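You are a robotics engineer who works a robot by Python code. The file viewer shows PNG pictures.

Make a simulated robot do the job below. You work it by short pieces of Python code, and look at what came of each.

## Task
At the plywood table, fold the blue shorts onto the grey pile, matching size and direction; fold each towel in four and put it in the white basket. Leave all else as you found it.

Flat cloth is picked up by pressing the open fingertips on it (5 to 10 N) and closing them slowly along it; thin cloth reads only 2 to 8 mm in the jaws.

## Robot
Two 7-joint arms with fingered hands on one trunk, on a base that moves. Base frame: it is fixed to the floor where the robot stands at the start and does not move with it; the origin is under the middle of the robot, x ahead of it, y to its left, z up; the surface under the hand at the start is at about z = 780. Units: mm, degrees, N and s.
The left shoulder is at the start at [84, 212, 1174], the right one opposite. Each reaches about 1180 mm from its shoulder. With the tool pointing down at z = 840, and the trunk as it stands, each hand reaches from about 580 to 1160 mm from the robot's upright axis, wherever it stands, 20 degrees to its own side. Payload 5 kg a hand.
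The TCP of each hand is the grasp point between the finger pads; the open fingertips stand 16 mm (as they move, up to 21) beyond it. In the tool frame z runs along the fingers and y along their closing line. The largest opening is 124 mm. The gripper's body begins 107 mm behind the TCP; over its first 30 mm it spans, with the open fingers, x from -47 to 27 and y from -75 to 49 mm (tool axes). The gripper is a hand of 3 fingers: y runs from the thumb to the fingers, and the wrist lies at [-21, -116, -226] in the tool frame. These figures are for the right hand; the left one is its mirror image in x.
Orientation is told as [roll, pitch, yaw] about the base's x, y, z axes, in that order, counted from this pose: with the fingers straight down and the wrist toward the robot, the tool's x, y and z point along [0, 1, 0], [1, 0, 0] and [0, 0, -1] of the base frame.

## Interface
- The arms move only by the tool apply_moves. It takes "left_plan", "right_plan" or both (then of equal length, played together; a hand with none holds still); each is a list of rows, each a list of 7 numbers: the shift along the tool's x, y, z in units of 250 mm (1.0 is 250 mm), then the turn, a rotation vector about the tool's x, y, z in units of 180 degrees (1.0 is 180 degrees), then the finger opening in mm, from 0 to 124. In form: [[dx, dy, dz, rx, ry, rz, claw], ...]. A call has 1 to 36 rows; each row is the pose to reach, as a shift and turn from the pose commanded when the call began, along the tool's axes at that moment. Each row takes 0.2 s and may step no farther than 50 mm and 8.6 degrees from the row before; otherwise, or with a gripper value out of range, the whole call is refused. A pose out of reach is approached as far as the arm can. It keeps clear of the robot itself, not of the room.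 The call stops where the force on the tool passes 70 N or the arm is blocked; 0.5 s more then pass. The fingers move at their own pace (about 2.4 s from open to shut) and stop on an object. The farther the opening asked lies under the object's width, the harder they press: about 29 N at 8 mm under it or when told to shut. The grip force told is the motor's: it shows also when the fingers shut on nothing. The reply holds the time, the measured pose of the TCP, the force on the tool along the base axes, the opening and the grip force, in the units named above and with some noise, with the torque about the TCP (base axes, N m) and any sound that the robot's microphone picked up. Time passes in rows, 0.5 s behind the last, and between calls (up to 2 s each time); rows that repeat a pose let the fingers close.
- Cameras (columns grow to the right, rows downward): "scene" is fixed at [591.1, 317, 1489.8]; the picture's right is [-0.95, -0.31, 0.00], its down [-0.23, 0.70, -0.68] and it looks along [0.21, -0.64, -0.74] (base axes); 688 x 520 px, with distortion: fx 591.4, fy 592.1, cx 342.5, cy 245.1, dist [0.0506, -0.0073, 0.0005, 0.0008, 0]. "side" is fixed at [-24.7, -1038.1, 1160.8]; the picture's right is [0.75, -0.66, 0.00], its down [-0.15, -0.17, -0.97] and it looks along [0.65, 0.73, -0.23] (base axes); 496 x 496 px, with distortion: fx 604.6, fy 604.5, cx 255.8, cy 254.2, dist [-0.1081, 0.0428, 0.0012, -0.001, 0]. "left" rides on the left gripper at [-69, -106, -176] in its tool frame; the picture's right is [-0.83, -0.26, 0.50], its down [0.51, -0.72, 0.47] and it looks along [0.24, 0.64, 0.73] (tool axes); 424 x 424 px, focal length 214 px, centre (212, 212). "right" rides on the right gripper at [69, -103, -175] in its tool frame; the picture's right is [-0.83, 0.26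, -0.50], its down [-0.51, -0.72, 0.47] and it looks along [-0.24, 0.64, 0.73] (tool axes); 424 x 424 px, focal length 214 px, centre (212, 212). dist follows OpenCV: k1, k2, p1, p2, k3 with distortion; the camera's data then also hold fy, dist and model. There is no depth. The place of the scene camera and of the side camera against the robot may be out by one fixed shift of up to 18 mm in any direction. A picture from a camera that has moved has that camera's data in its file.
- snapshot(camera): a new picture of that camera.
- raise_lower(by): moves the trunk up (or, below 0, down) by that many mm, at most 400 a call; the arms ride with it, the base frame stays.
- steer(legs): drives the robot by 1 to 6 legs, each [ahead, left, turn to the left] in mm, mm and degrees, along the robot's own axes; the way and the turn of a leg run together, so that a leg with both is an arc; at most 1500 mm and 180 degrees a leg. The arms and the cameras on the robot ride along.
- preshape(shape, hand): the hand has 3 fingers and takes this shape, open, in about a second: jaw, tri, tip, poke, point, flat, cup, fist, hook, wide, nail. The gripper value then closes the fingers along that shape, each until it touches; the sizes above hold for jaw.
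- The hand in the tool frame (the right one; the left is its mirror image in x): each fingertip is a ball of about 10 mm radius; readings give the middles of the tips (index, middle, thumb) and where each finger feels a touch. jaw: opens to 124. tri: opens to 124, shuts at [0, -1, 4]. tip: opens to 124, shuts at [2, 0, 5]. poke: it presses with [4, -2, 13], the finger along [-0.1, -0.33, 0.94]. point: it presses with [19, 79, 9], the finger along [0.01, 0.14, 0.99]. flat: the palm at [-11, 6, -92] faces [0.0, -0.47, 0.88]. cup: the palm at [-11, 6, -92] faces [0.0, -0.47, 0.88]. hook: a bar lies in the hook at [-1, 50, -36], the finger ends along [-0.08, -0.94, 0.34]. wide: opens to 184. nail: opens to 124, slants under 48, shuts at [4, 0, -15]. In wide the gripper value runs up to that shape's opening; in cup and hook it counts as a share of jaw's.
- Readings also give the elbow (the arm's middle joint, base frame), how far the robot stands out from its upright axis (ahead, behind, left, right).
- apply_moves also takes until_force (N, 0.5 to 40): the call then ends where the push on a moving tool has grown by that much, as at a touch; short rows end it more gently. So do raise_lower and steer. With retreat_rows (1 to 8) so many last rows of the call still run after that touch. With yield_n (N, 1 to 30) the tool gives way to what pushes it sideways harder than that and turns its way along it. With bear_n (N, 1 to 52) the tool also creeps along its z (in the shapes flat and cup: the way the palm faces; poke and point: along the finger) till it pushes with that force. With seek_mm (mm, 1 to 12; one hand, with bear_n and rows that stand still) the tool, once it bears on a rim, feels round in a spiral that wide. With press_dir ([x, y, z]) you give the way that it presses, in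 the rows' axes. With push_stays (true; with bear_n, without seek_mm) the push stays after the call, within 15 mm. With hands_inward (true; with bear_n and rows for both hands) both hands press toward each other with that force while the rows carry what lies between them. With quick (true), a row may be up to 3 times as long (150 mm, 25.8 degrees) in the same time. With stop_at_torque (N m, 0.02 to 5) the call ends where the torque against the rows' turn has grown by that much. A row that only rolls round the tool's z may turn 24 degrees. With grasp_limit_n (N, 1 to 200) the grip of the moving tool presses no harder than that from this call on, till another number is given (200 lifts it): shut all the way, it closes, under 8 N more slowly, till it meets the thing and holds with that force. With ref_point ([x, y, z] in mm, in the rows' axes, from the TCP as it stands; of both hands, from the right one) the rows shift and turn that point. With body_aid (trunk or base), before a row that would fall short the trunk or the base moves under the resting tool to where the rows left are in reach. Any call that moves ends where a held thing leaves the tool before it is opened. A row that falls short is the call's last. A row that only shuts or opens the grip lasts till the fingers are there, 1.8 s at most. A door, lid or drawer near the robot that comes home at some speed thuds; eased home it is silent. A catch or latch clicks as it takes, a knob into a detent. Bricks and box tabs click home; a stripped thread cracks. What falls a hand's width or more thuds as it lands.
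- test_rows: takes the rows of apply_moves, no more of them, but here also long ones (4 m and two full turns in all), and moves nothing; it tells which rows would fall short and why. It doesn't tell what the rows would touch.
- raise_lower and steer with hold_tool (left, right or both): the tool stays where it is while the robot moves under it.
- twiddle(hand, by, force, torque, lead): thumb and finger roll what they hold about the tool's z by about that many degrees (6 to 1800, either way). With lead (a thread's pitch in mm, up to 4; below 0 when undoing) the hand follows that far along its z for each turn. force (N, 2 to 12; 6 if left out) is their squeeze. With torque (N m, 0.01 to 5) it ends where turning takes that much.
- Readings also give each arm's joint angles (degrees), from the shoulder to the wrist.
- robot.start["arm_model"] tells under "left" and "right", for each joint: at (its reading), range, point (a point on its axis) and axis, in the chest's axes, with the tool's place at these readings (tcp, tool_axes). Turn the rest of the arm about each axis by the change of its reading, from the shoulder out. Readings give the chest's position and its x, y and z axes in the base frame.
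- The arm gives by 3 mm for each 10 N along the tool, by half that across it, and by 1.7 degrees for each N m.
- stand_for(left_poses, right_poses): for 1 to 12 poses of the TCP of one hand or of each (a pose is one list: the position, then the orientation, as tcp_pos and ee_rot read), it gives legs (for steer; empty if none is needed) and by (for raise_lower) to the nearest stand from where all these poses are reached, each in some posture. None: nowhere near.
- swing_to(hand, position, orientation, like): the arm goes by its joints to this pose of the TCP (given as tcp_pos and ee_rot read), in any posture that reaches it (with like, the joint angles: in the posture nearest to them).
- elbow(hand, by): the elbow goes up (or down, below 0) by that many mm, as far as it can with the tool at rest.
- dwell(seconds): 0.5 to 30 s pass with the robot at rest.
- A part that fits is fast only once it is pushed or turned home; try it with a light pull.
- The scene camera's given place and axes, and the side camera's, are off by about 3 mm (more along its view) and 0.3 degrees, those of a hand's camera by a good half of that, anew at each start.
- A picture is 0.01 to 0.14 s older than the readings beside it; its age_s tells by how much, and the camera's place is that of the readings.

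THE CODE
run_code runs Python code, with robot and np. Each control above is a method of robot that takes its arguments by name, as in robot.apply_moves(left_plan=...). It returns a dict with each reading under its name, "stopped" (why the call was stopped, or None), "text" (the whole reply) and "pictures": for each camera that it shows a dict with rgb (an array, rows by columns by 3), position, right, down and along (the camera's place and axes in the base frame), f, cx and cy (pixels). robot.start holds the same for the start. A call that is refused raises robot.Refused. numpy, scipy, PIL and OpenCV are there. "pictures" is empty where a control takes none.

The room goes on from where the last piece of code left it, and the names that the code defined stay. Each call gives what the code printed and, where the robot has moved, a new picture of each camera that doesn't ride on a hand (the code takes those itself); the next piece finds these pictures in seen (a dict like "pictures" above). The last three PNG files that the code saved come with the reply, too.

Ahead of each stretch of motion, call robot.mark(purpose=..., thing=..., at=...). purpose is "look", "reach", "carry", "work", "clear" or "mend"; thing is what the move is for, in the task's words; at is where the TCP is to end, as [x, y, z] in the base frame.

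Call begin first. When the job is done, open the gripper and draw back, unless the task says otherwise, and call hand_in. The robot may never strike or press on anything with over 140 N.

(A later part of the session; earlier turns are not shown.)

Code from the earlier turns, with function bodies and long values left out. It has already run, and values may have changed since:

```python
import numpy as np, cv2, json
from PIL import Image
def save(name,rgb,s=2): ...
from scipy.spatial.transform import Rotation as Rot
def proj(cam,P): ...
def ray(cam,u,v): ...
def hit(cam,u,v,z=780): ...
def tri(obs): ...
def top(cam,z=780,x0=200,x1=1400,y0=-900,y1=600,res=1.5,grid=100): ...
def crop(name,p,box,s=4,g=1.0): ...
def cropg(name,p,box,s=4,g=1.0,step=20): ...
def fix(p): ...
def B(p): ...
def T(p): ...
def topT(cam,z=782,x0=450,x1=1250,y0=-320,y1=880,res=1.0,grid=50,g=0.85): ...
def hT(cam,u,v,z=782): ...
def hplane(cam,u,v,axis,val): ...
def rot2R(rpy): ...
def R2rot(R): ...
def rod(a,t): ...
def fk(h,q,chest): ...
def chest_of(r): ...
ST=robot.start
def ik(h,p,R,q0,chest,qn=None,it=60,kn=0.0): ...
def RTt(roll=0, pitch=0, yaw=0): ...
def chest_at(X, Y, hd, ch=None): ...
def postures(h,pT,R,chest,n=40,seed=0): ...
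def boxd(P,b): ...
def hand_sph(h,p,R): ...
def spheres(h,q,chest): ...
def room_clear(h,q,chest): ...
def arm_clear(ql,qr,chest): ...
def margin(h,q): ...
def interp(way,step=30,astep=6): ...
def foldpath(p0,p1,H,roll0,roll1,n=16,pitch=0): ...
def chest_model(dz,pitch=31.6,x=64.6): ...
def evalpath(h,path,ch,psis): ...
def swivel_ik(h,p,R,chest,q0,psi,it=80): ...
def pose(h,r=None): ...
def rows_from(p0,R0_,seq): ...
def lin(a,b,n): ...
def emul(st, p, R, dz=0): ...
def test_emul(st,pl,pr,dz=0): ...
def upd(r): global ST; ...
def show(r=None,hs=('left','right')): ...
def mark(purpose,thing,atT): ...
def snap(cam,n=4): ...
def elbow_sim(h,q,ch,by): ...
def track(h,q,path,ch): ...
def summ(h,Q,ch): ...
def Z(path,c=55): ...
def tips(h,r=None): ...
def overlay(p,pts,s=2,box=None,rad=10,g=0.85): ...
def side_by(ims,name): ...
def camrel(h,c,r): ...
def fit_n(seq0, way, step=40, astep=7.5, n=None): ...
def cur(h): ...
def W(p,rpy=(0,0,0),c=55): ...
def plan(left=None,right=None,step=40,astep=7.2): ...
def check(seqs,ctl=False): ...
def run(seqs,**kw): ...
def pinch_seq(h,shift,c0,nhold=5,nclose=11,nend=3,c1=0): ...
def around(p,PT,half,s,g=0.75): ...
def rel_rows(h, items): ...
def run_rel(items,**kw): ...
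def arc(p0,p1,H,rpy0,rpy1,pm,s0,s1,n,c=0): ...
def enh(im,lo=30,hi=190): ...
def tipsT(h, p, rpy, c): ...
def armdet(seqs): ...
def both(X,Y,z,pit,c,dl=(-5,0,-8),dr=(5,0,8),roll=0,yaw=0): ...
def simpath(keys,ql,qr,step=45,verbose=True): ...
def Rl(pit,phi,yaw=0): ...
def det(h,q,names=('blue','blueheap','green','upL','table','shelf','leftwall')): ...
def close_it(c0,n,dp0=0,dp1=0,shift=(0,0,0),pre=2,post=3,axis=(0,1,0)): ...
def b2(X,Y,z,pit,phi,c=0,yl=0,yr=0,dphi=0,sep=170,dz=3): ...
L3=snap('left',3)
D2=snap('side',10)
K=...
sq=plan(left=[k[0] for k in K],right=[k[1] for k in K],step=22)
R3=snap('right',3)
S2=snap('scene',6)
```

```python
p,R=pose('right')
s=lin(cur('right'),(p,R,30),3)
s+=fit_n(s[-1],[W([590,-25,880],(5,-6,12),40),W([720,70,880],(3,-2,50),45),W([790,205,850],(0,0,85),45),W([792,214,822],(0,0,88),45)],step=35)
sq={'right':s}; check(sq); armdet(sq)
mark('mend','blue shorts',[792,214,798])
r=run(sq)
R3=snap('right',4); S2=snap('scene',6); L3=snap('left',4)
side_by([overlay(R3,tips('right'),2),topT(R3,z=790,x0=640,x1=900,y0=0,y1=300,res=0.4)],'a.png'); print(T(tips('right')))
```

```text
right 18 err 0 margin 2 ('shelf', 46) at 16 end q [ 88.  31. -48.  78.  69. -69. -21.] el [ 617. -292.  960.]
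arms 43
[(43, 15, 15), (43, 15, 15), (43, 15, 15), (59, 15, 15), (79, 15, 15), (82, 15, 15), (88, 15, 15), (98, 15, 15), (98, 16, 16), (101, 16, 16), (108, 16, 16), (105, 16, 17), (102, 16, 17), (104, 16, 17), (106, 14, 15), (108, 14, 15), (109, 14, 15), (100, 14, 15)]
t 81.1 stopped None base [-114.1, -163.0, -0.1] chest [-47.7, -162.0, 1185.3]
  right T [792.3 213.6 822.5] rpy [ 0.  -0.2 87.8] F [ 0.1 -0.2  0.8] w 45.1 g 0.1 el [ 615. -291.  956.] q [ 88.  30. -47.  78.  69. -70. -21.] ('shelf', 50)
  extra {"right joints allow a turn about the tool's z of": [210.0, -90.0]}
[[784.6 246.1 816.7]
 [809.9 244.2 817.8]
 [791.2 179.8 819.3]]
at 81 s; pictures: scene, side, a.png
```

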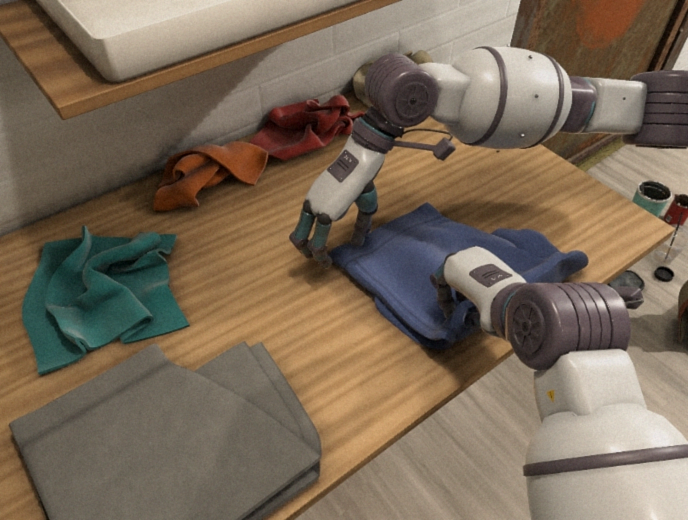

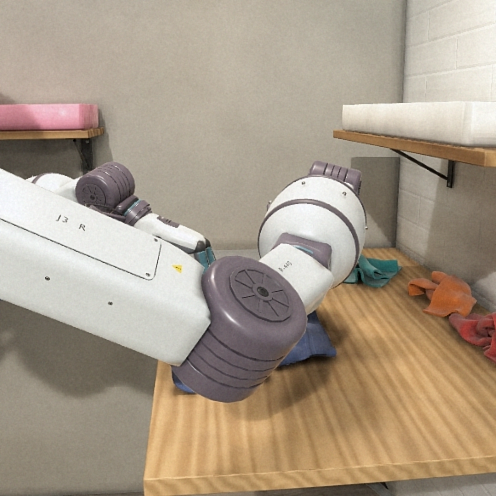

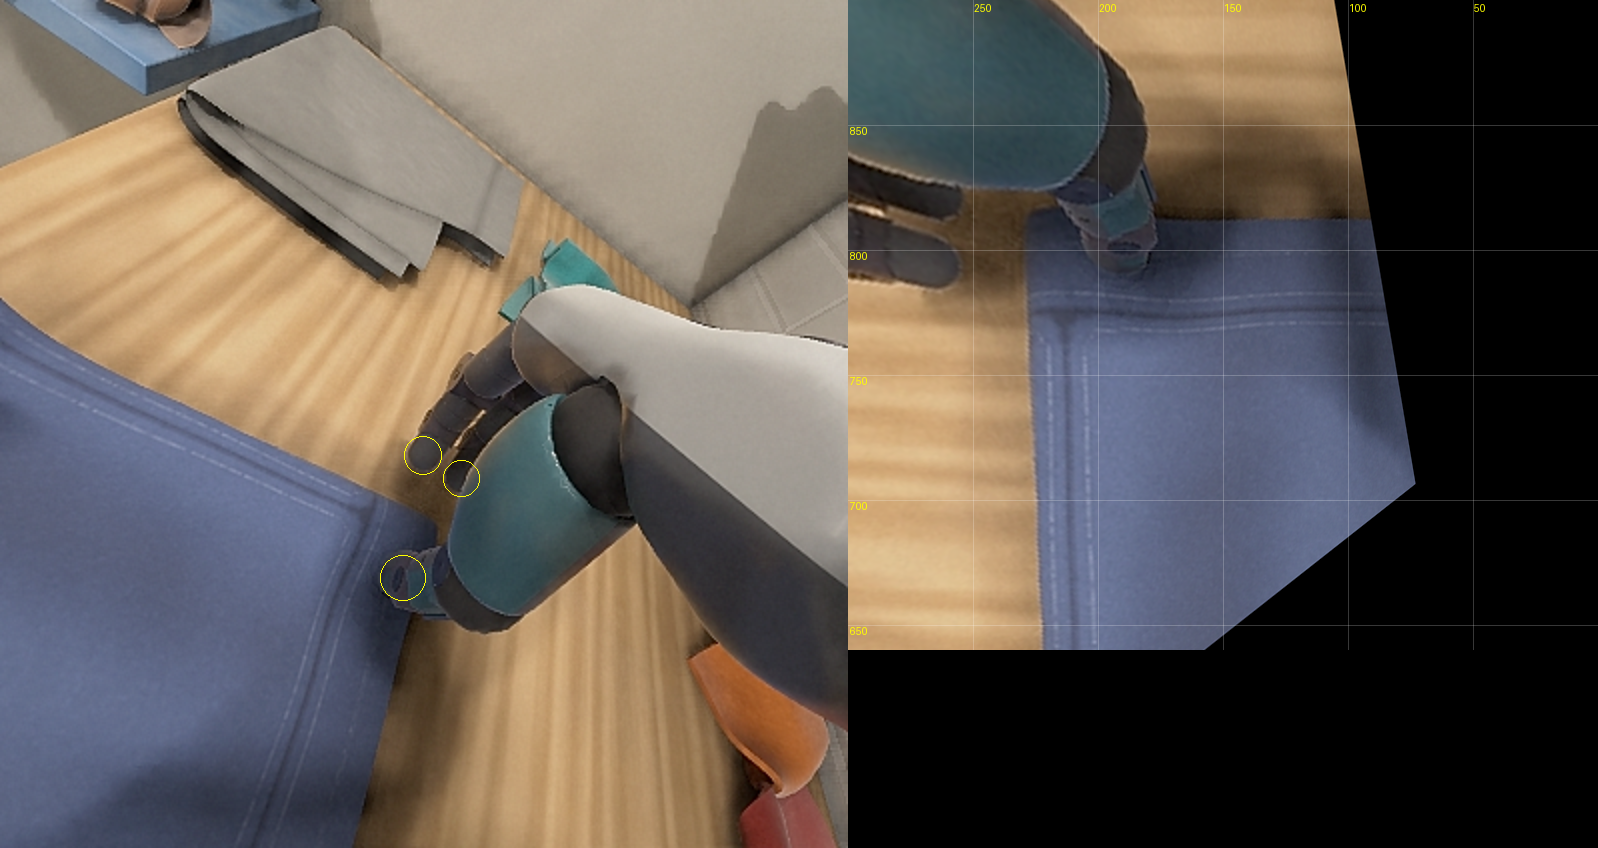

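```python
r=run({'right':lin(cur('right'),W([786,212,805],(0,1,88),42),3)})
r=run_rel({'right':close_it(42,9,pre=6)},bear_n=8)
R3=snap('right',4); S2=snap('scene',6); L3=snap('left',4)
side_by([around(R3,[786,212,795],90,3),around(S2,[786,212,795],45,6),around(L3,[786,212,795],54,5)],'a.png')
```

```text
t 82.2 stopped None base [-114.1, -163.0, -0.1] chest [-47.7, -161.8, 1185.3]
  right T [785.2 212.5 805. ] rpy [-0.2  1.1 88.4] F [-0.6  0.3  0.9] w 42.9 g 0.1 el [ 611. -291.  950.] q [ 87.  30. -48.  78.  68. -70. -21.] ('shelf', 65)
  extra {"right joints allow a turn about the tool's z of": [100.0, -90.0]}
t 86.9 stopped None base [-114.1, -163.0, -0.1] chest [-48.9, -161.5, 1185.3]
  right T [784.7 212.6 799.5] rpy [-0.3  1.1 88.4] F [-2.4 -0.1  8.7] w 8.9 g 28.7 el [ 610. -291.  947.] q [ 86.  30. -48.  78.  68. -69. -22.] ('shelf', 69)
  extra {'left_mean force': [0.02, -1.27, -1.38], 'right_mean force': [-0.62, 0.23, 6.82], "right joints allow a turn about the tool's z of": [100.0, -90.0]}
   tq [-3.1  2.7  3. ] tips [[6.4, 12.7, 4.5], [-15.9, 11.7, 3.6], [0.9, -9.4, 1.3]]
at 87 s; pictures: scene, side, a.png
```

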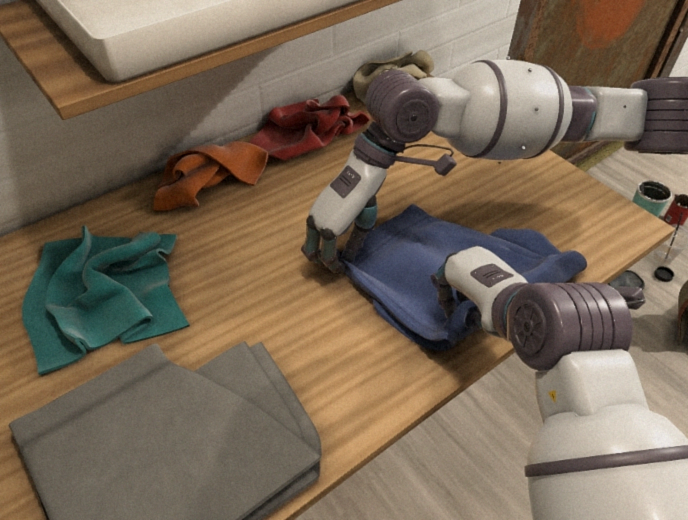

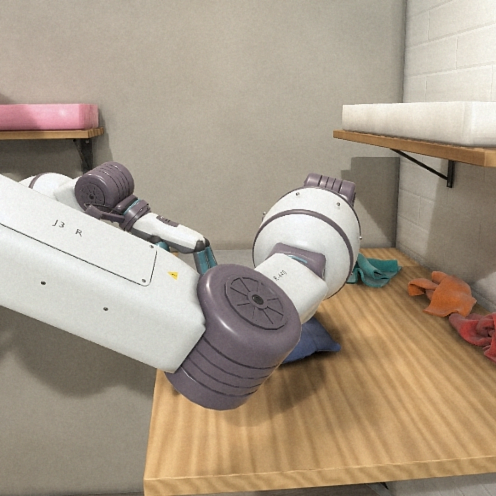

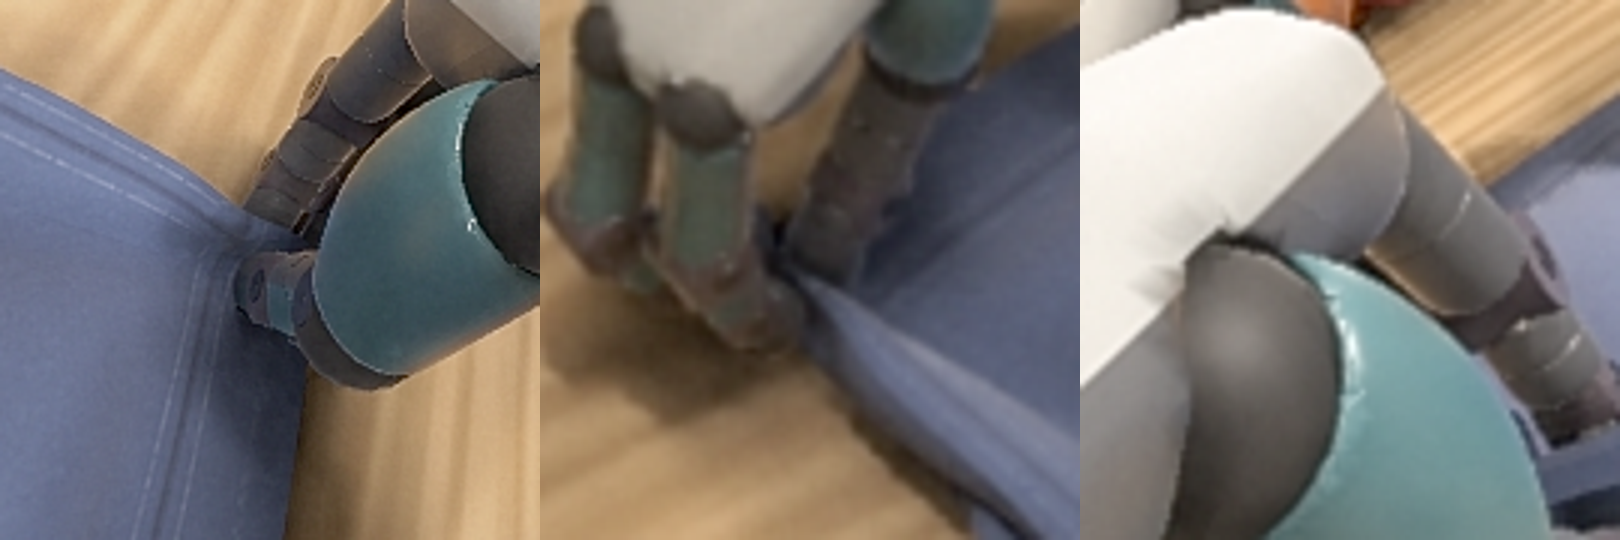

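```python
lw=[W([572,150,900],(0,-10,-6),0),W([580,100,1000],(15,-12,-3),0),W([590,30,1085],(28,-14,0),0)]
rw=[W([790,190,890],(0,-4,80),0),W([802,120,1020],(0,-12,68),0),W([813,30,1125],(0,-22,60),0)]
sq=plan(left=lw,right=rw,step=22); check(sq)
mark('mend','blue shorts',[590,30,1085])
r=run(sq)
R3=snap('right',3); S2=snap('scene',6); L3=snap('left',3)
side_by([overlay(L3,[],2),overlay(R3,[],2)],'a.png')
```

```text
left 21 err 1 margin 1 ('blueheap', 50) at 0 end q [ 107.    9.  -67.  124.   26. -114.   42.] el [ 303.  325. 1072.]
right 21 err 0 margin 34 ('shelf', 51) at 4 end q [ 86.  54. -27. 110.  65. -70.  14.] el [ 616. -484. 1029.]
arms 66
t 91.6 stopped None base [-114.2, -163.0, -0.1] chest [-48.2, -162.3, 1184.6]
  left T [ 591.4   28.8 1083.9] rpy [ 28.1 -13.7  -0.1] F [ 2.1 -0.  -2.5] w 11.5 g 28.8 el [ 302.  335. 1097.] q [ 111.   10.  -69.  124.   29. -112.   45.] ('upL', 104)
  right T [ 814.    28.4 1120.5] rpy [  0.4 -21.9  59.8] F [-1.7  0.4 -0.5] w 4.4 g 28.8 el [ 616. -486. 1026.] q [ 85.  54. -26. 110.  65. -70.  14.] ('basket', 64)
  extra {"left joints allow a turn about the tool's z of": [150.0, -100.0], "right joints allow a turn about the tool's z of": [150.0, -190.0]}
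at 93 s; pictures: scene, side, a.png
```

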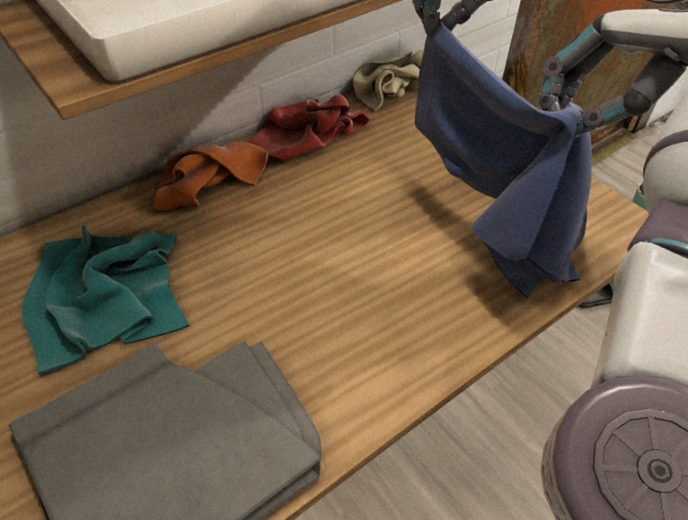

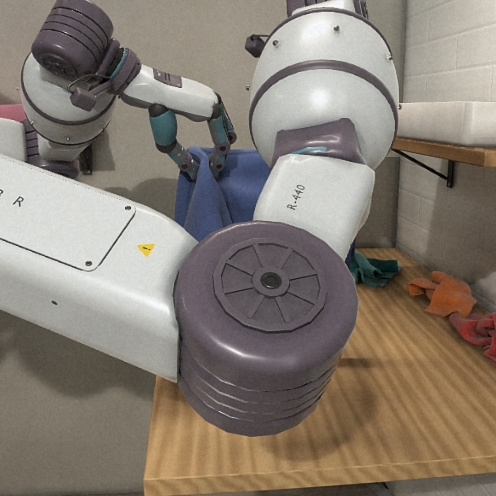

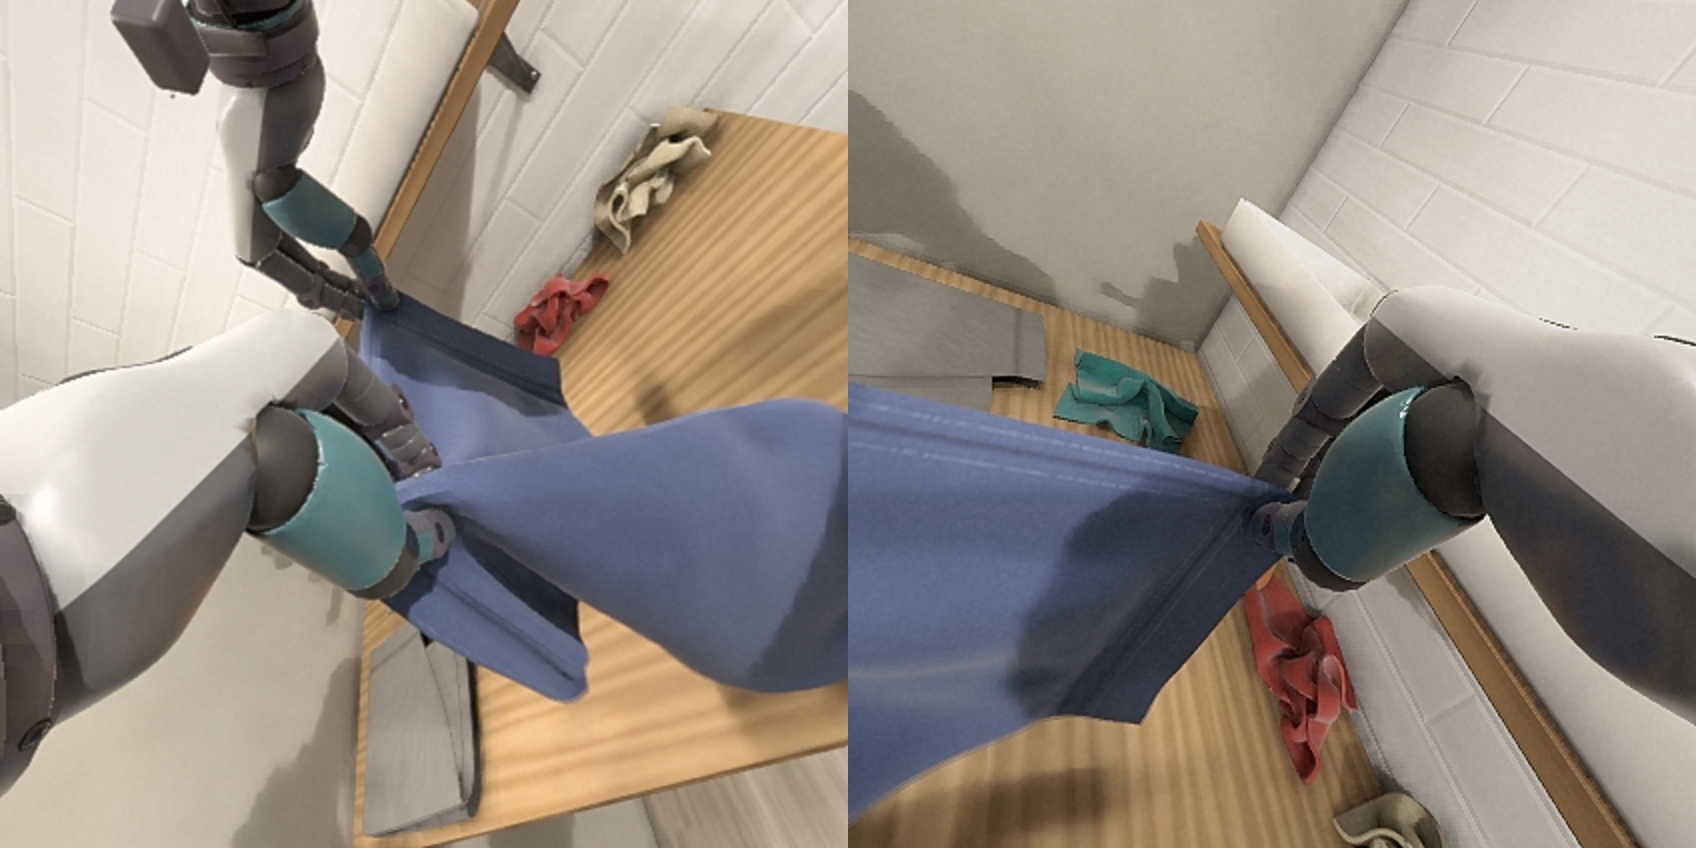

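```python
ch=chest_of(ST)
lw=[W([630,-20,1085],(22,-18,2),0),W([680,-90,1080],(16,-22,5),0)]
rw=[W([820,-20,1198],(0,-35,58),0),W([820,-90,1250],(0,-45,56),0)]
lw2=[W([680,-50,1030],(14,-18,10),0),W([680,70,920],(10,-10,22),0),W([680,190,818],(3,-3,32),0)]
rw2=[W([820,-50,1200],(0,-42,58),0),W([820,110,1085],(0,-35,65),0),W([820,250,940],(0,-25,72),0),W([820,360,825],(0,-20,80),0)]
sq=plan(left=lw,right=rw,step=20); check(sq)
check(plan(left=lw+lw2,right=rw+rw2,step=30))
r=run(sq)
R3=snap('right',3); S2=snap('scene',6); L3=snap('left',3)
side_by([overlay(L3,[],2),enh(cropg(None,S2,(380,0,688,300),3,0.7,0),30,220)],'a.png')
```

```text
left 12 err 0 margin 3 ('upL', 110) at 0 end q [ 109.   -3.  -71.  112.   20. -106.   56.] el [ 362.  241. 1078.]
right 12 err 0 margin 26 ('basket', 64) at 0 end q [ 67.  69.  -2. 118.  71. -49.  15.] el [ 552. -614. 1051.]
arms 65
left 32 err 0 margin 3 ('table', 100) at 31 end q [ 90.  19. -67. 100.  24. -90.  62.] el [199. 357. 941.]
right 32 err 0 margin 26 ('shelf', 56) at 20 end q [ 87.  19. -45.  65.  66. -47. -23.] el [ 589. -207.  936.]
arms -8
t 97.5 stopped None base [-114.1, -163.0, -0.1] chest [-48.0, -162.3, 1185.3]
  left T [ 680.7  -90.  1080.8] rpy [ 16.3 -22.1   4.9] F [ 1.4 -0.1  0.1] w 11.5 g 28.8 el [ 359.  266. 1163.] q [ 119.   -0.  -80.  111.   30. -101.   67.] ('upL', 171)
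  right T [ 819.6  -88.6 1249.8] rpy [ -0.5 -44.9  56.5] F [-1.8  0.6 -3. ] w 3.7 g 29.1 el [ 552. -611. 1050.] q [ 67.  68.  -2. 118.  71. -49.  14.] ('basket', 135)
  extra {"left joints allow a turn about the tool's z of": [160.0, -90.0], "right joints allow a turn about the tool's z of": [140.0, -190.0]}
at 99 s; pictures: scene, side, a.png
```

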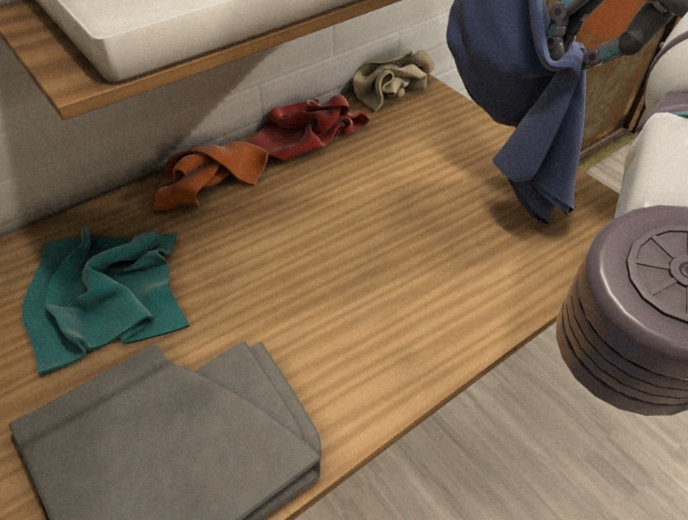

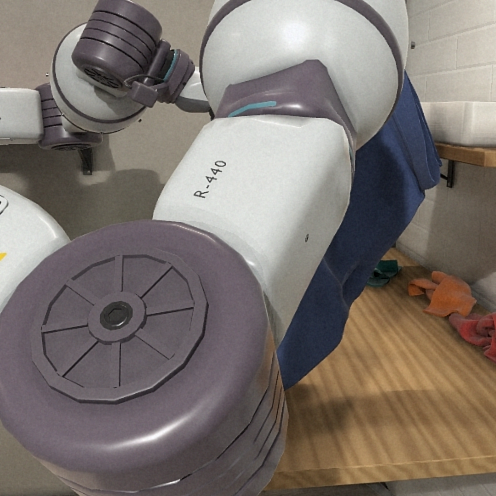

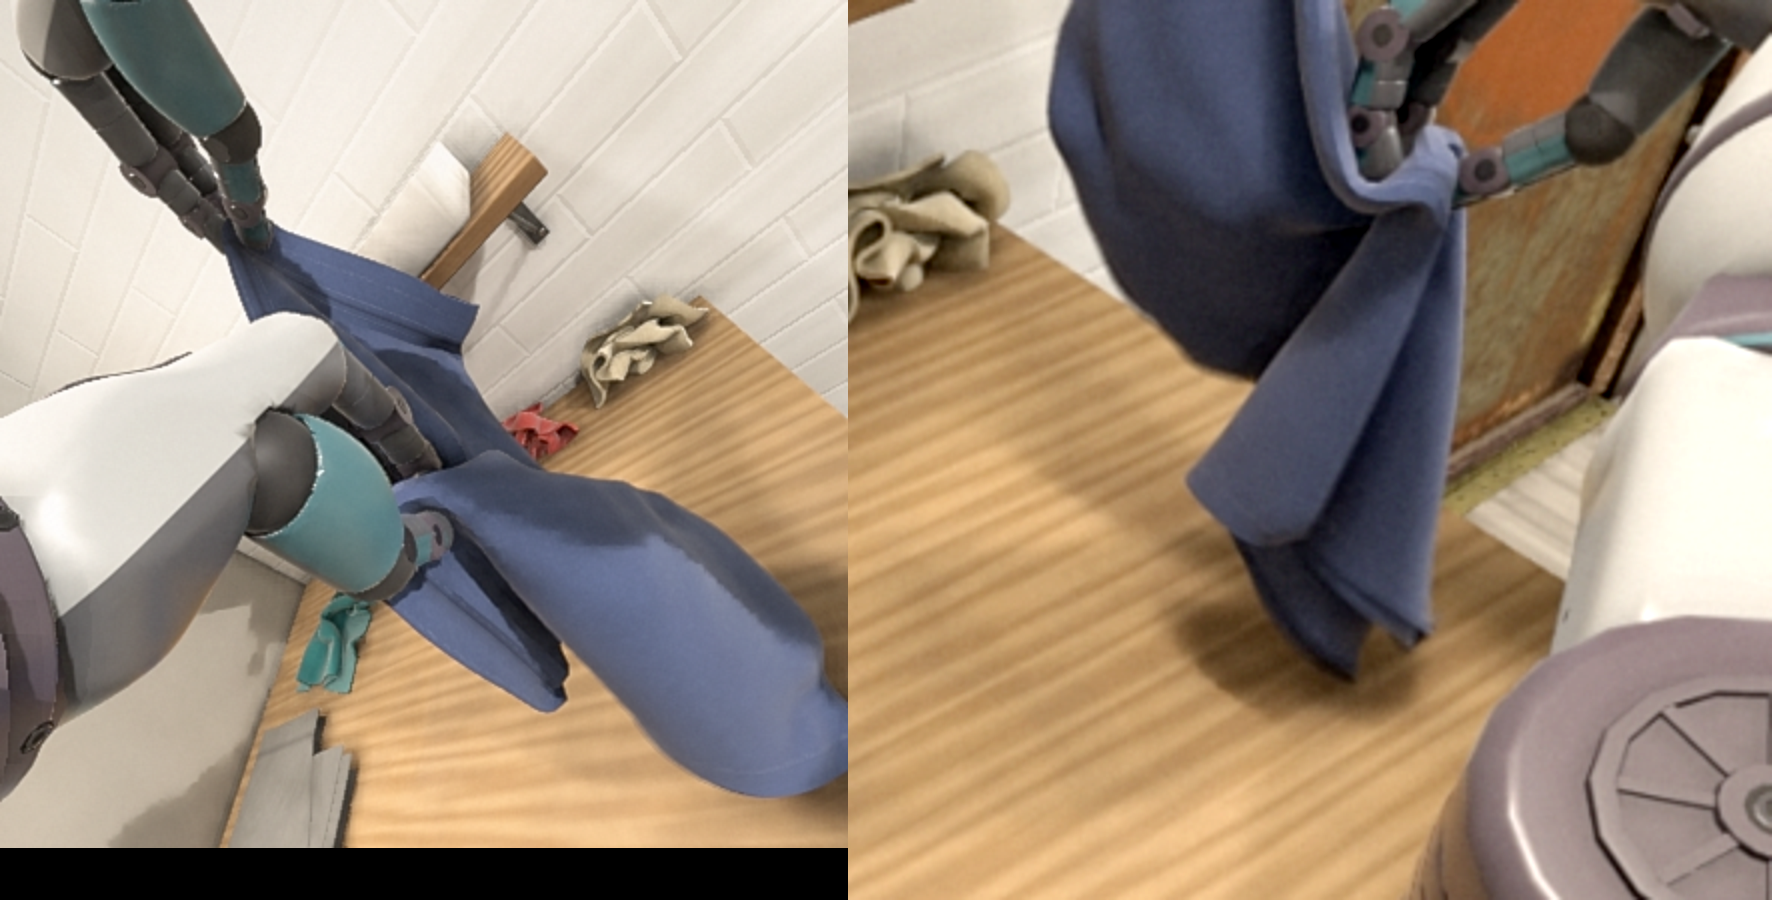

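```python
lw2=[W([675,-50,1030],(14,-20,10),0),W([668,70,920],(8,-18,20),0),W([665,185,820],(0,-14,26),0)]
rw2=[W([815,-50,1198],(0,-42,62),0),W([812,105,1085],(0,-30,75),0),W([812,240,945],(0,-16,88),0),W([815,345,825],(0,-6,98),0)]
# keep both in step: resample as pairs
def pairs(keys,step=22,astep=6):
    L=[cur('left')]+[k[0] for k in keys]; R_=[cur('right')]+[k[1] for k in keys]; sl=[];sr=[]
    for i in range(len(keys)):
        n=int(np.ceil(max(max(np.linalg.norm(a[i+1][0]-a[i][0])/step,np.degrees(Rot.from_matrix(a[i+1][1]@a[i][1].T).magnitude())/astep,abs(a[i+1][2]-a[i][2])/12) for a in (L,R_))))
        n=max(n,1); sl+=lin(L[i],L[i+1],n); sr+=lin(R_[i],R_[i+1],n)
    return {'left':sl,'right':sr}
keys=[(lw2[0],rw2[0]),(W([670,30,955],(10,-18,16),0),W([812,60,1120],(0,-34,72),0)),(W([667,120,870],(5,-16,22),0),W([812,215,1005],(0,-20,85),0)),(W([665,165,828],(2,-14,25),0),W([813,310,900],(0,-10,94),0)),(W([665,185,818],(0,-14,26),0),W([815,348,822],(0,-6,98),0))]
for a,b in keys: print(round(np.linalg.norm(a[0]-b[0])),end=' ')
sq=pairs(keys,24); check(sq); armdet(sq)
```

```text
219 220 220 219 222 left 28 err 0 margin 14 ('upL', 67) at 27 end q [ 99.  28. -85. 109.  21. -76.  76.] el [ 167.  416. 1012.]
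right 28 err 0 margin 26 ('shelf', -4) at 23 end q [ 97.  14. -48.  49.  77. -65. -45.] el [ 598. -145.  998.]
arms 56
[(86, 14, 17), (88, 14, 17), (91, 14, 17), (92, 14, 17), (93, 14, 17), (95, 14, 17), (96, 14, 17), (97, 14, 17), (99, 14, 17), (98, 14, 17), (98, 14, 17), (98, 14, 17), (99, 14, 17), (99, 14, 17), (100, 14, 17), (102, 14, 17), (104, 14, 17), (106, 14, 17), (105, 14, 17), (105, 14, 17), (100, 15, 7), (96, 15, 7), (92, 15, 7), (84, 15, 6), (77, 15, 6), (70, 15, 6), (63, 15, 6), (56, 15, 6)]
at 99 s; pictures: none, as the robot has not moved
```

```python
keys=[(W([672,-50,1030],(14,-20,10),0),W([812,-50,1198],(-2,-42,62),0)),(W([660,30,955],(10,-18,16),0),W([802,60,1120],(-6,-34,70),0)),(W([652,120,870],(5,-16,22),0),W([797,215,1005],(-10,-22,80),0)),(W([650,165,828],(2,-14,25),0),W([798,310,900],(-8,-14,90),0)),(W([650,185,818],(0,-14,26),0),W([800,348,822],(0,-8,96),0))]
sq=pairs(keys,24); check(sq)
mark('mend','blue shorts',[650,185,818])
r=run(sq)
R3=snap('right',3); S2=snap('scene',6); L3=snap('left',3)
side_by([overlay(L3,[],2),overlay(R3,[],2)],'a.png')
```

```text
left 28 err 0 margin 14 ('upL', 64) at 25 end q [ 99.  30. -85. 111.  20. -76.  77.] el [ 156.  422. 1012.]
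right 28 err 0 margin 26 ('shelf', 40) at 26 end q [ 94.  16. -47.  55.  76. -63. -40.] el [ 598. -165.  980.]
arms 55
t 105.3 stopped None base [-114.1, -163.0, -0.1] chest [-47.8, -161.8, 1184.5]
  left T [649.4 184.8 816.1] rpy [  0.  -14.1  26.2] F [ 0.4  0.3 -0.2] w 11.5 g 29.5 el [ 157.  423. 1012.] q [ 99.  30. -85. 111.  20. -76.  78.] ('upL', 63)
  right T [802.1 349.7 823.3] rpy [-0.2 -8.3 95.9] F [-0.8 -0.1  0.3] w 3.0 g 29.0 el [ 596. -162.  977.] q [ 94.  15. -46.  55.  75. -63. -40.] ('shelf', 41)
  extra {"left joints allow a turn about the tool's z of": [180.0, -40.0], "right joints allow a turn about the tool's z of": [70.0, -30.0]}
at 105 s; pictures: scene, side, a.png
```

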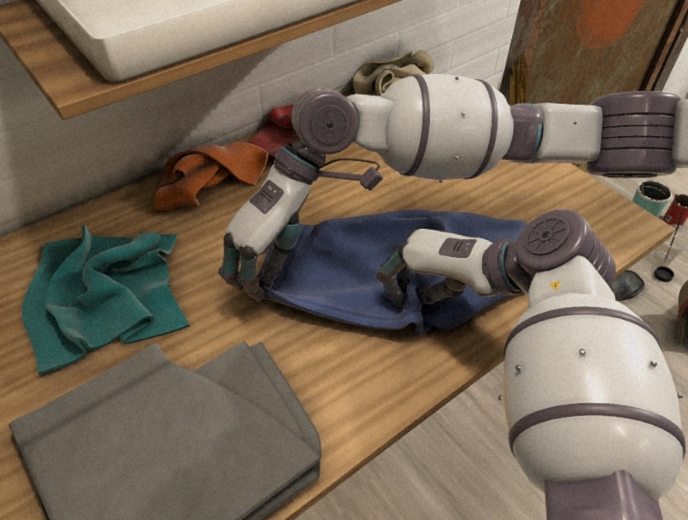

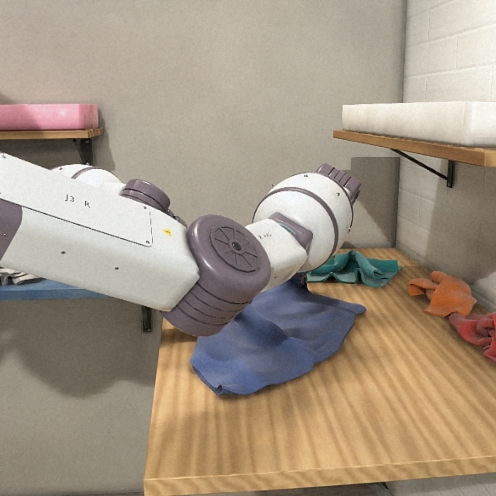

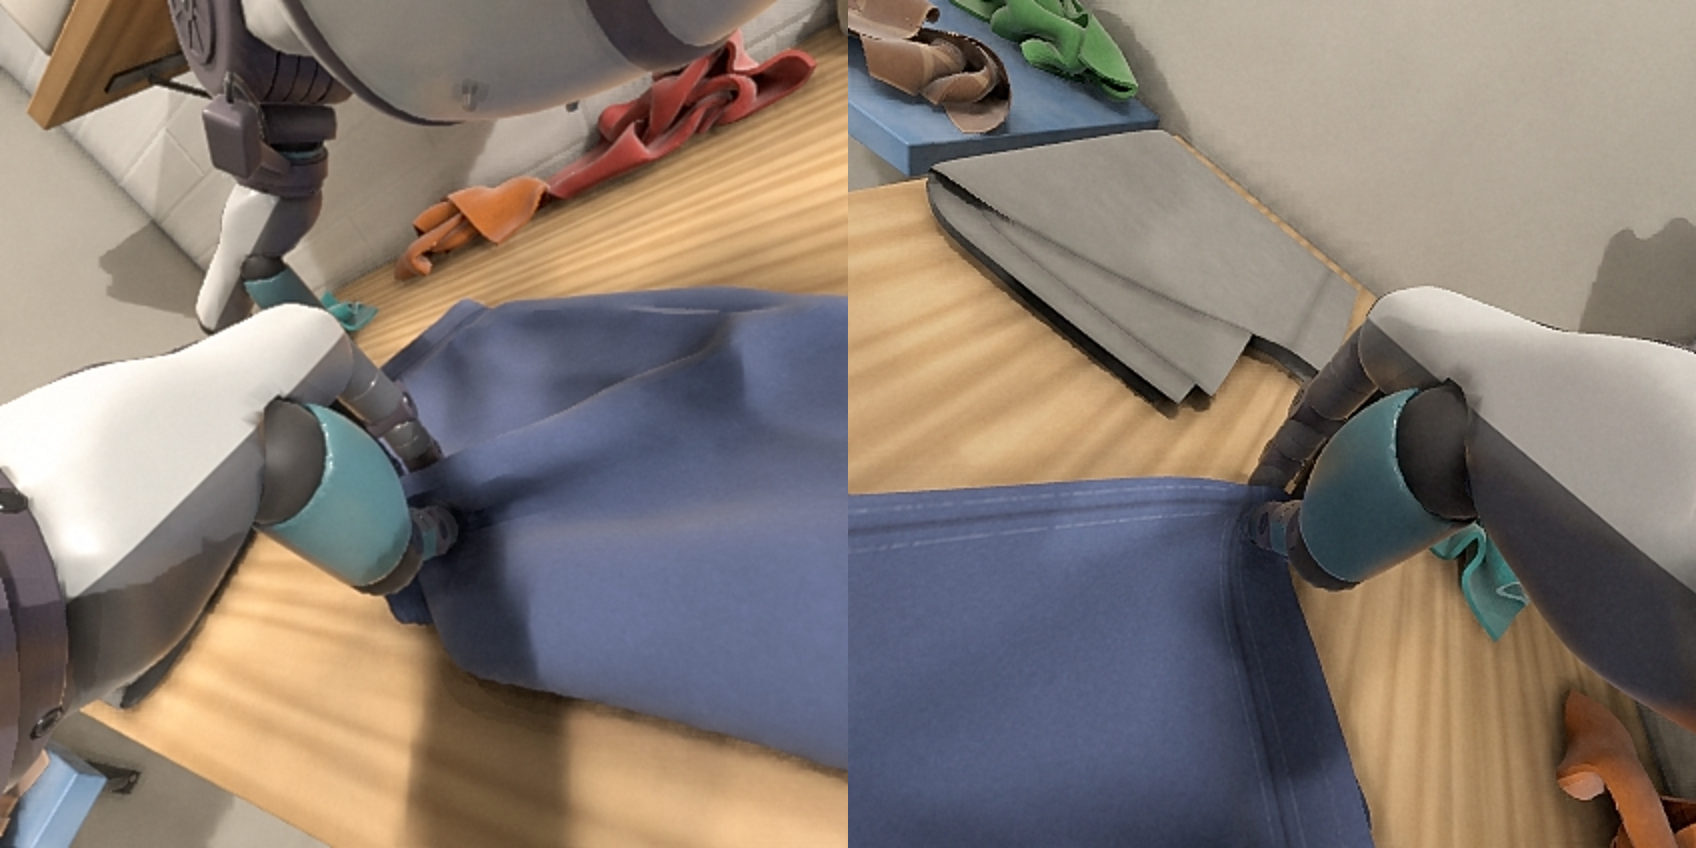

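```python
p,R=pose('right')
s=lin(cur('right'),(p+B([0,0,-6]),R,28),3)
s+=fit_n(s[-1],[W([795,335,855],(-6,-16,88),40),W([790,170,885],(-2,-18,62),70),W([770,-20,890],(4,-12,45),80)],step=35)
sq={'right':s}; check(sq)
mark('reach','blue shorts',[765,10,800])
r=run(sq)
R3=snap('right',4); S2=snap('scene',8); L3=snap('left',4); D2=snap('side',6)
kw=dict(z=790,x0=500,x1=1000,y0=-180,y1=400,res=0.8)
side_by([enh(topT(S2,**kw),20,210),enh(topT(R3,**kw),20,210)],'a.png')
side_by([overlay(R3,[],2),cropg(None,D2,(160,260,380,420),4,0.8,0)],'b.png')
```

```text
right 18 err 0 margin 25 ('shelf', 43) at 0 end q [ 60.  58. -25. 119.  46. -64.  33.] el [ 545. -559.  955.]
arms 33
t 109.4 stopped None base [-114.1, -163.0, -0.1] chest [-48.1, -162.1, 1184.5]
  right T [769.4 -20.4 891.2] rpy [  3.9 -11.8  45. ] F [-0.2  0.3  0.5] w 73.6 g 0.0 el [ 545. -559.  957.] q [ 60.  58. -26. 119.  46. -65.  33.] ('shelf', 144)
  extra {"right joints allow a turn about the tool's z of": [70.0, -210.0]}
at 110 s; pictures: scene, side, a.png, b.png
```

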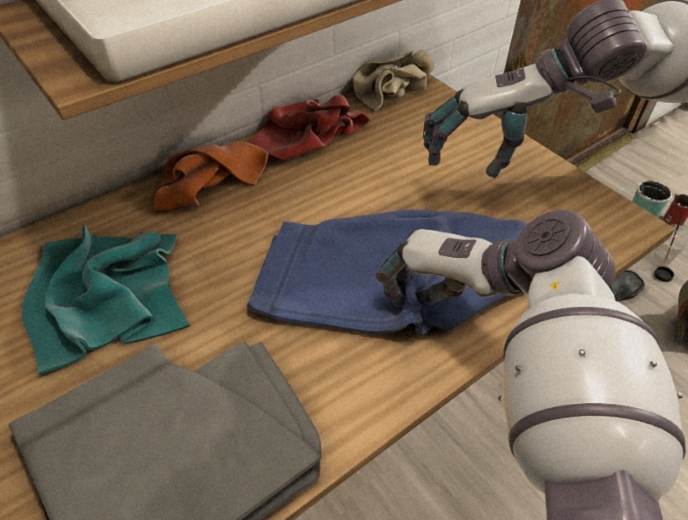

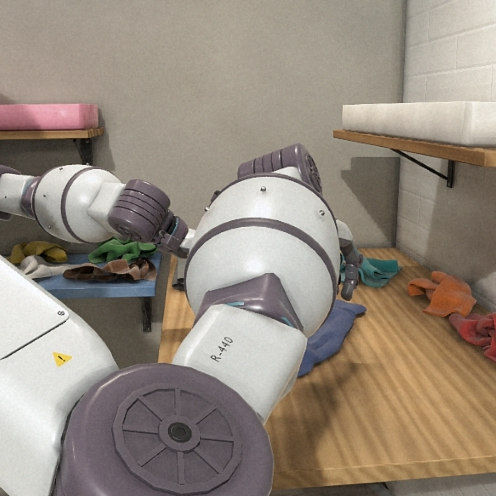

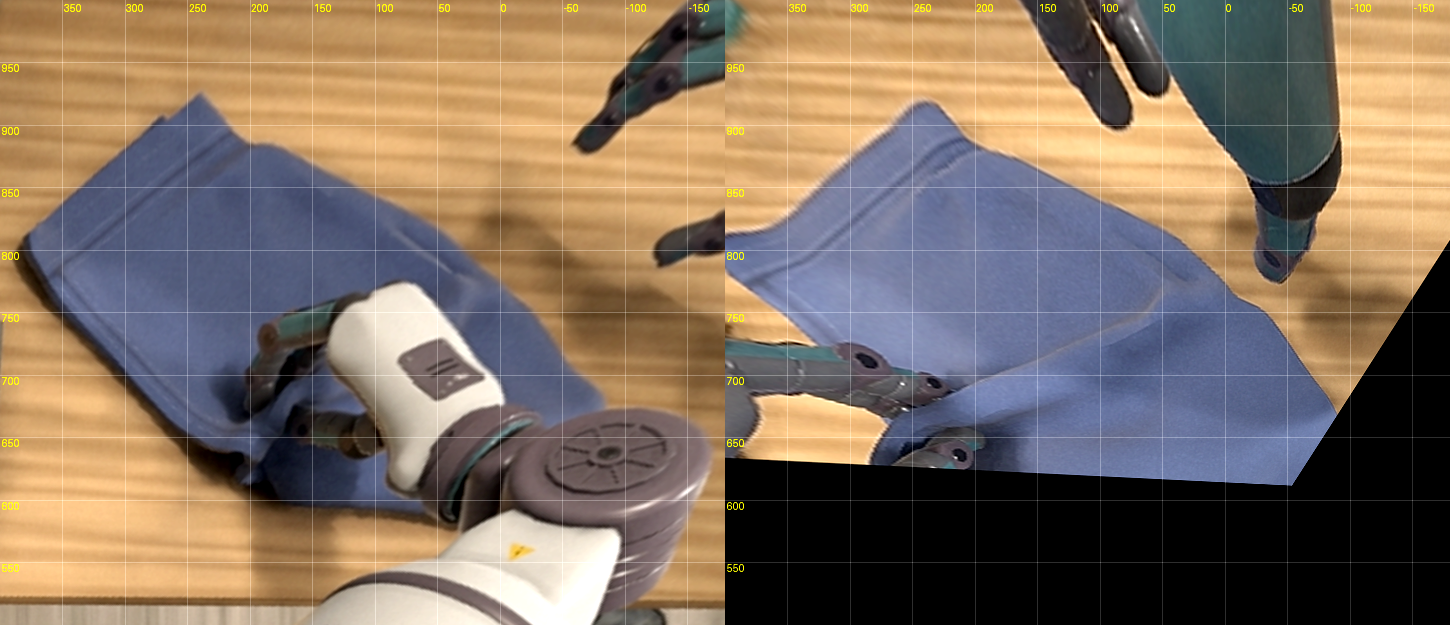

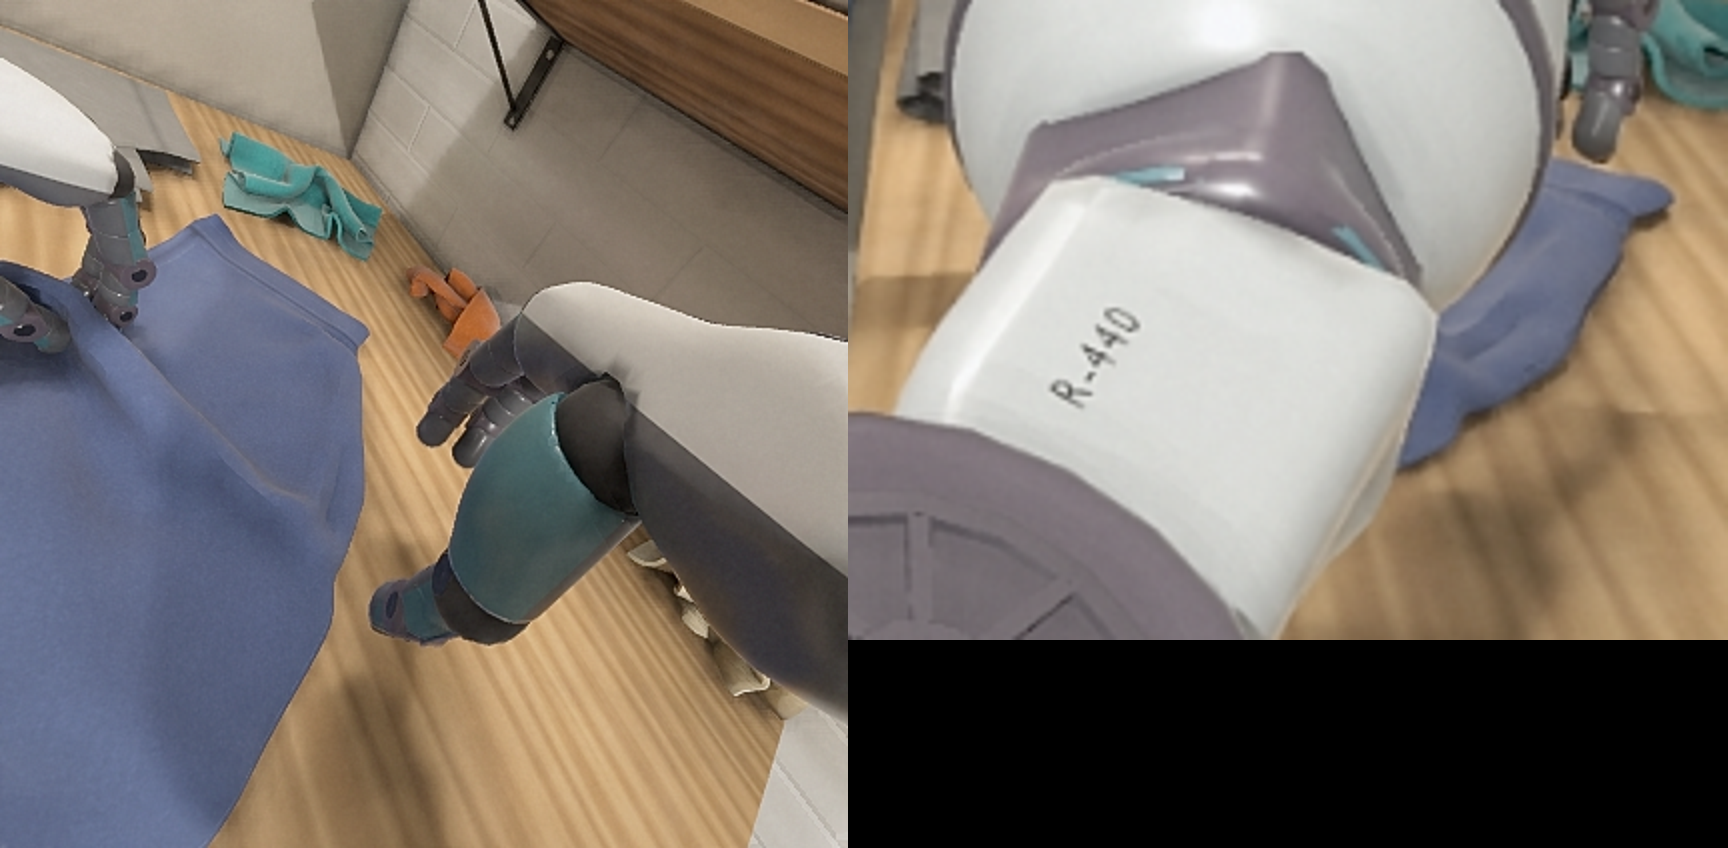

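```python
R3=snap('right',16); S2=snap('scene',24); L3=snap('left',12)
kw=dict(z=792,x0=660,x1=940,y0=-80,y1=260,res=0.6)
def enh2(im,lo=2,hi=98):
    a=np.asarray(im).astype(float); m=(a[...,2]>a[...,0]+10); g=a.mean(-1); l,h=np.percentile(g[m],[lo,hi])
    return Image.fromarray(np.clip((a-l*0.8)/(h*1.15-l*0.8)*255,0,255).astype(np.uint8))
side_by([enh2(topT(S2,**kw)),enh2(topT(R3,**kw)),enh2(topT(L3,**kw))],'a.png')
```

```text
at 110 s; pictures: a.png
```

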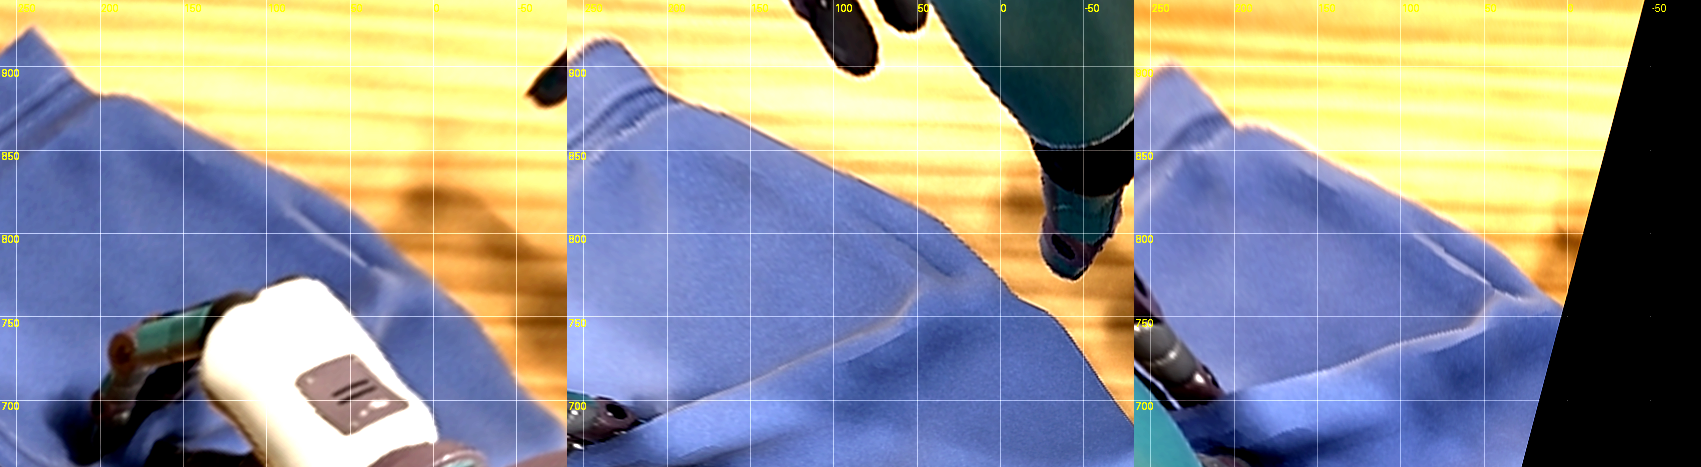

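```python
def st2(s,t,z): return [s*0.755+t*0.656,s*0.656-t*0.755,z]
g=st2(585,440,815); print(g)
keys=[(W([649,185,814],(-6,-10,26),0),W([745,25,860],(4,-6,47),80)),(W([649,185,810],(-10,-6,26),0),W(g,(4,-1.2,47),80))]
sq=pairs(keys,22); check(sq)
r=run(sq); tq0=T(r['right_wrist_torque'])
r=run_rel({'right':[([0,0,0],[0,0,0],80)]*9},bear_n=10)
def bal(h,tq0):
    p,R=pose(h); d=T(ST[h+'_wrist_torque'])-tq0; x=T(R[:,0]); F=T(ST[h+'_contact_force'])[2]
    print(h,'centre of pressure along closing line, mm (neg=thumb):',round(float(-(d@x)/max(F,1)*1000),1),'F',round(F,1))
bal('right',tq0); print(T(tips('right')))
R3=snap('right',3); L3=snap('left',3)
side_by([overlay(L3,[],2,(60,50,424,424)),overlay(R3,[],2,(0,50,364,424))],'a.png')
```

```text
[730.315, 51.56, 815]
left 6 err 0 margin 33 ('upL', 58) at 4 end q [ 98.  32. -82. 109.  33. -67.  75.] el [ 135.  432. 1012.]
right 6 err 0 margin 26 ('table', 95) at 5 end q [ 67.  47. -36. 113.  43. -74.  32.] el [ 561. -471.  909.]
arms 47
t 111.3 stopped None base [-114.1, -163.0, -0.1] chest [-48.0, -161.9, 1184.5]
  left T [648.9 185.2 810.3] rpy [-10.3  -6.1  26.1] F [0.5 0.2 0. ] w 11.5 g 28.6 el [ 133.  432. 1008.] q [ 98.  32. -81. 109.  32. -67.  75.] ('upL', 61)
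  right T [730.2  52.3 815.1] rpy [ 4.1 -1.3 46.9] F [-0.3 -0.5  0.4] w 79.9 g 0.0 el [ 560. -470.  907.] q [ 66.  46. -35. 113.  43. -74.  32.] ('table', 95)
  extra {"left joints allow a turn about the tool's z of": [220.0, -110.0], "right joints allow a turn about the tool's z of": [60.0, -200.0]}
t 113.3 stopped None base [-114.1, -163.0, -0.1] chest [-48.7, -161.5, 1184.5]
  right T [730.1  53.6 799.4] rpy [ 3.9 -1.  46.8] F [-0.8 -0.8  9.2] w 79.9 g 0.0 el [ 557. -469.  901.] q [ 65.  46. -36. 112.  42. -73.  32.] ('table', 78)
  extra {'left_mean force': [0.61, -0.03, -0.08], 'right_mean force': [-0.27, 0.01, 4.97], "right joints allow a turn about the tool's z of": [130.0, -200.0]}
   tq [-22.7   9.7  -5. ] tips [[8.5, 49.8, 5.0], [-14.8, 48.6, 5.0], [0.1, -51.0, 3.3]]
right centre of pressure along closing line, mm (neg=thumb): -31.5 F 9.2
[[757.8  96.  795.9]
 [774.   79.2 794.3]
 [695.   16.7 795.2]]
at 113 s; pictures: scene, side, a.png
```

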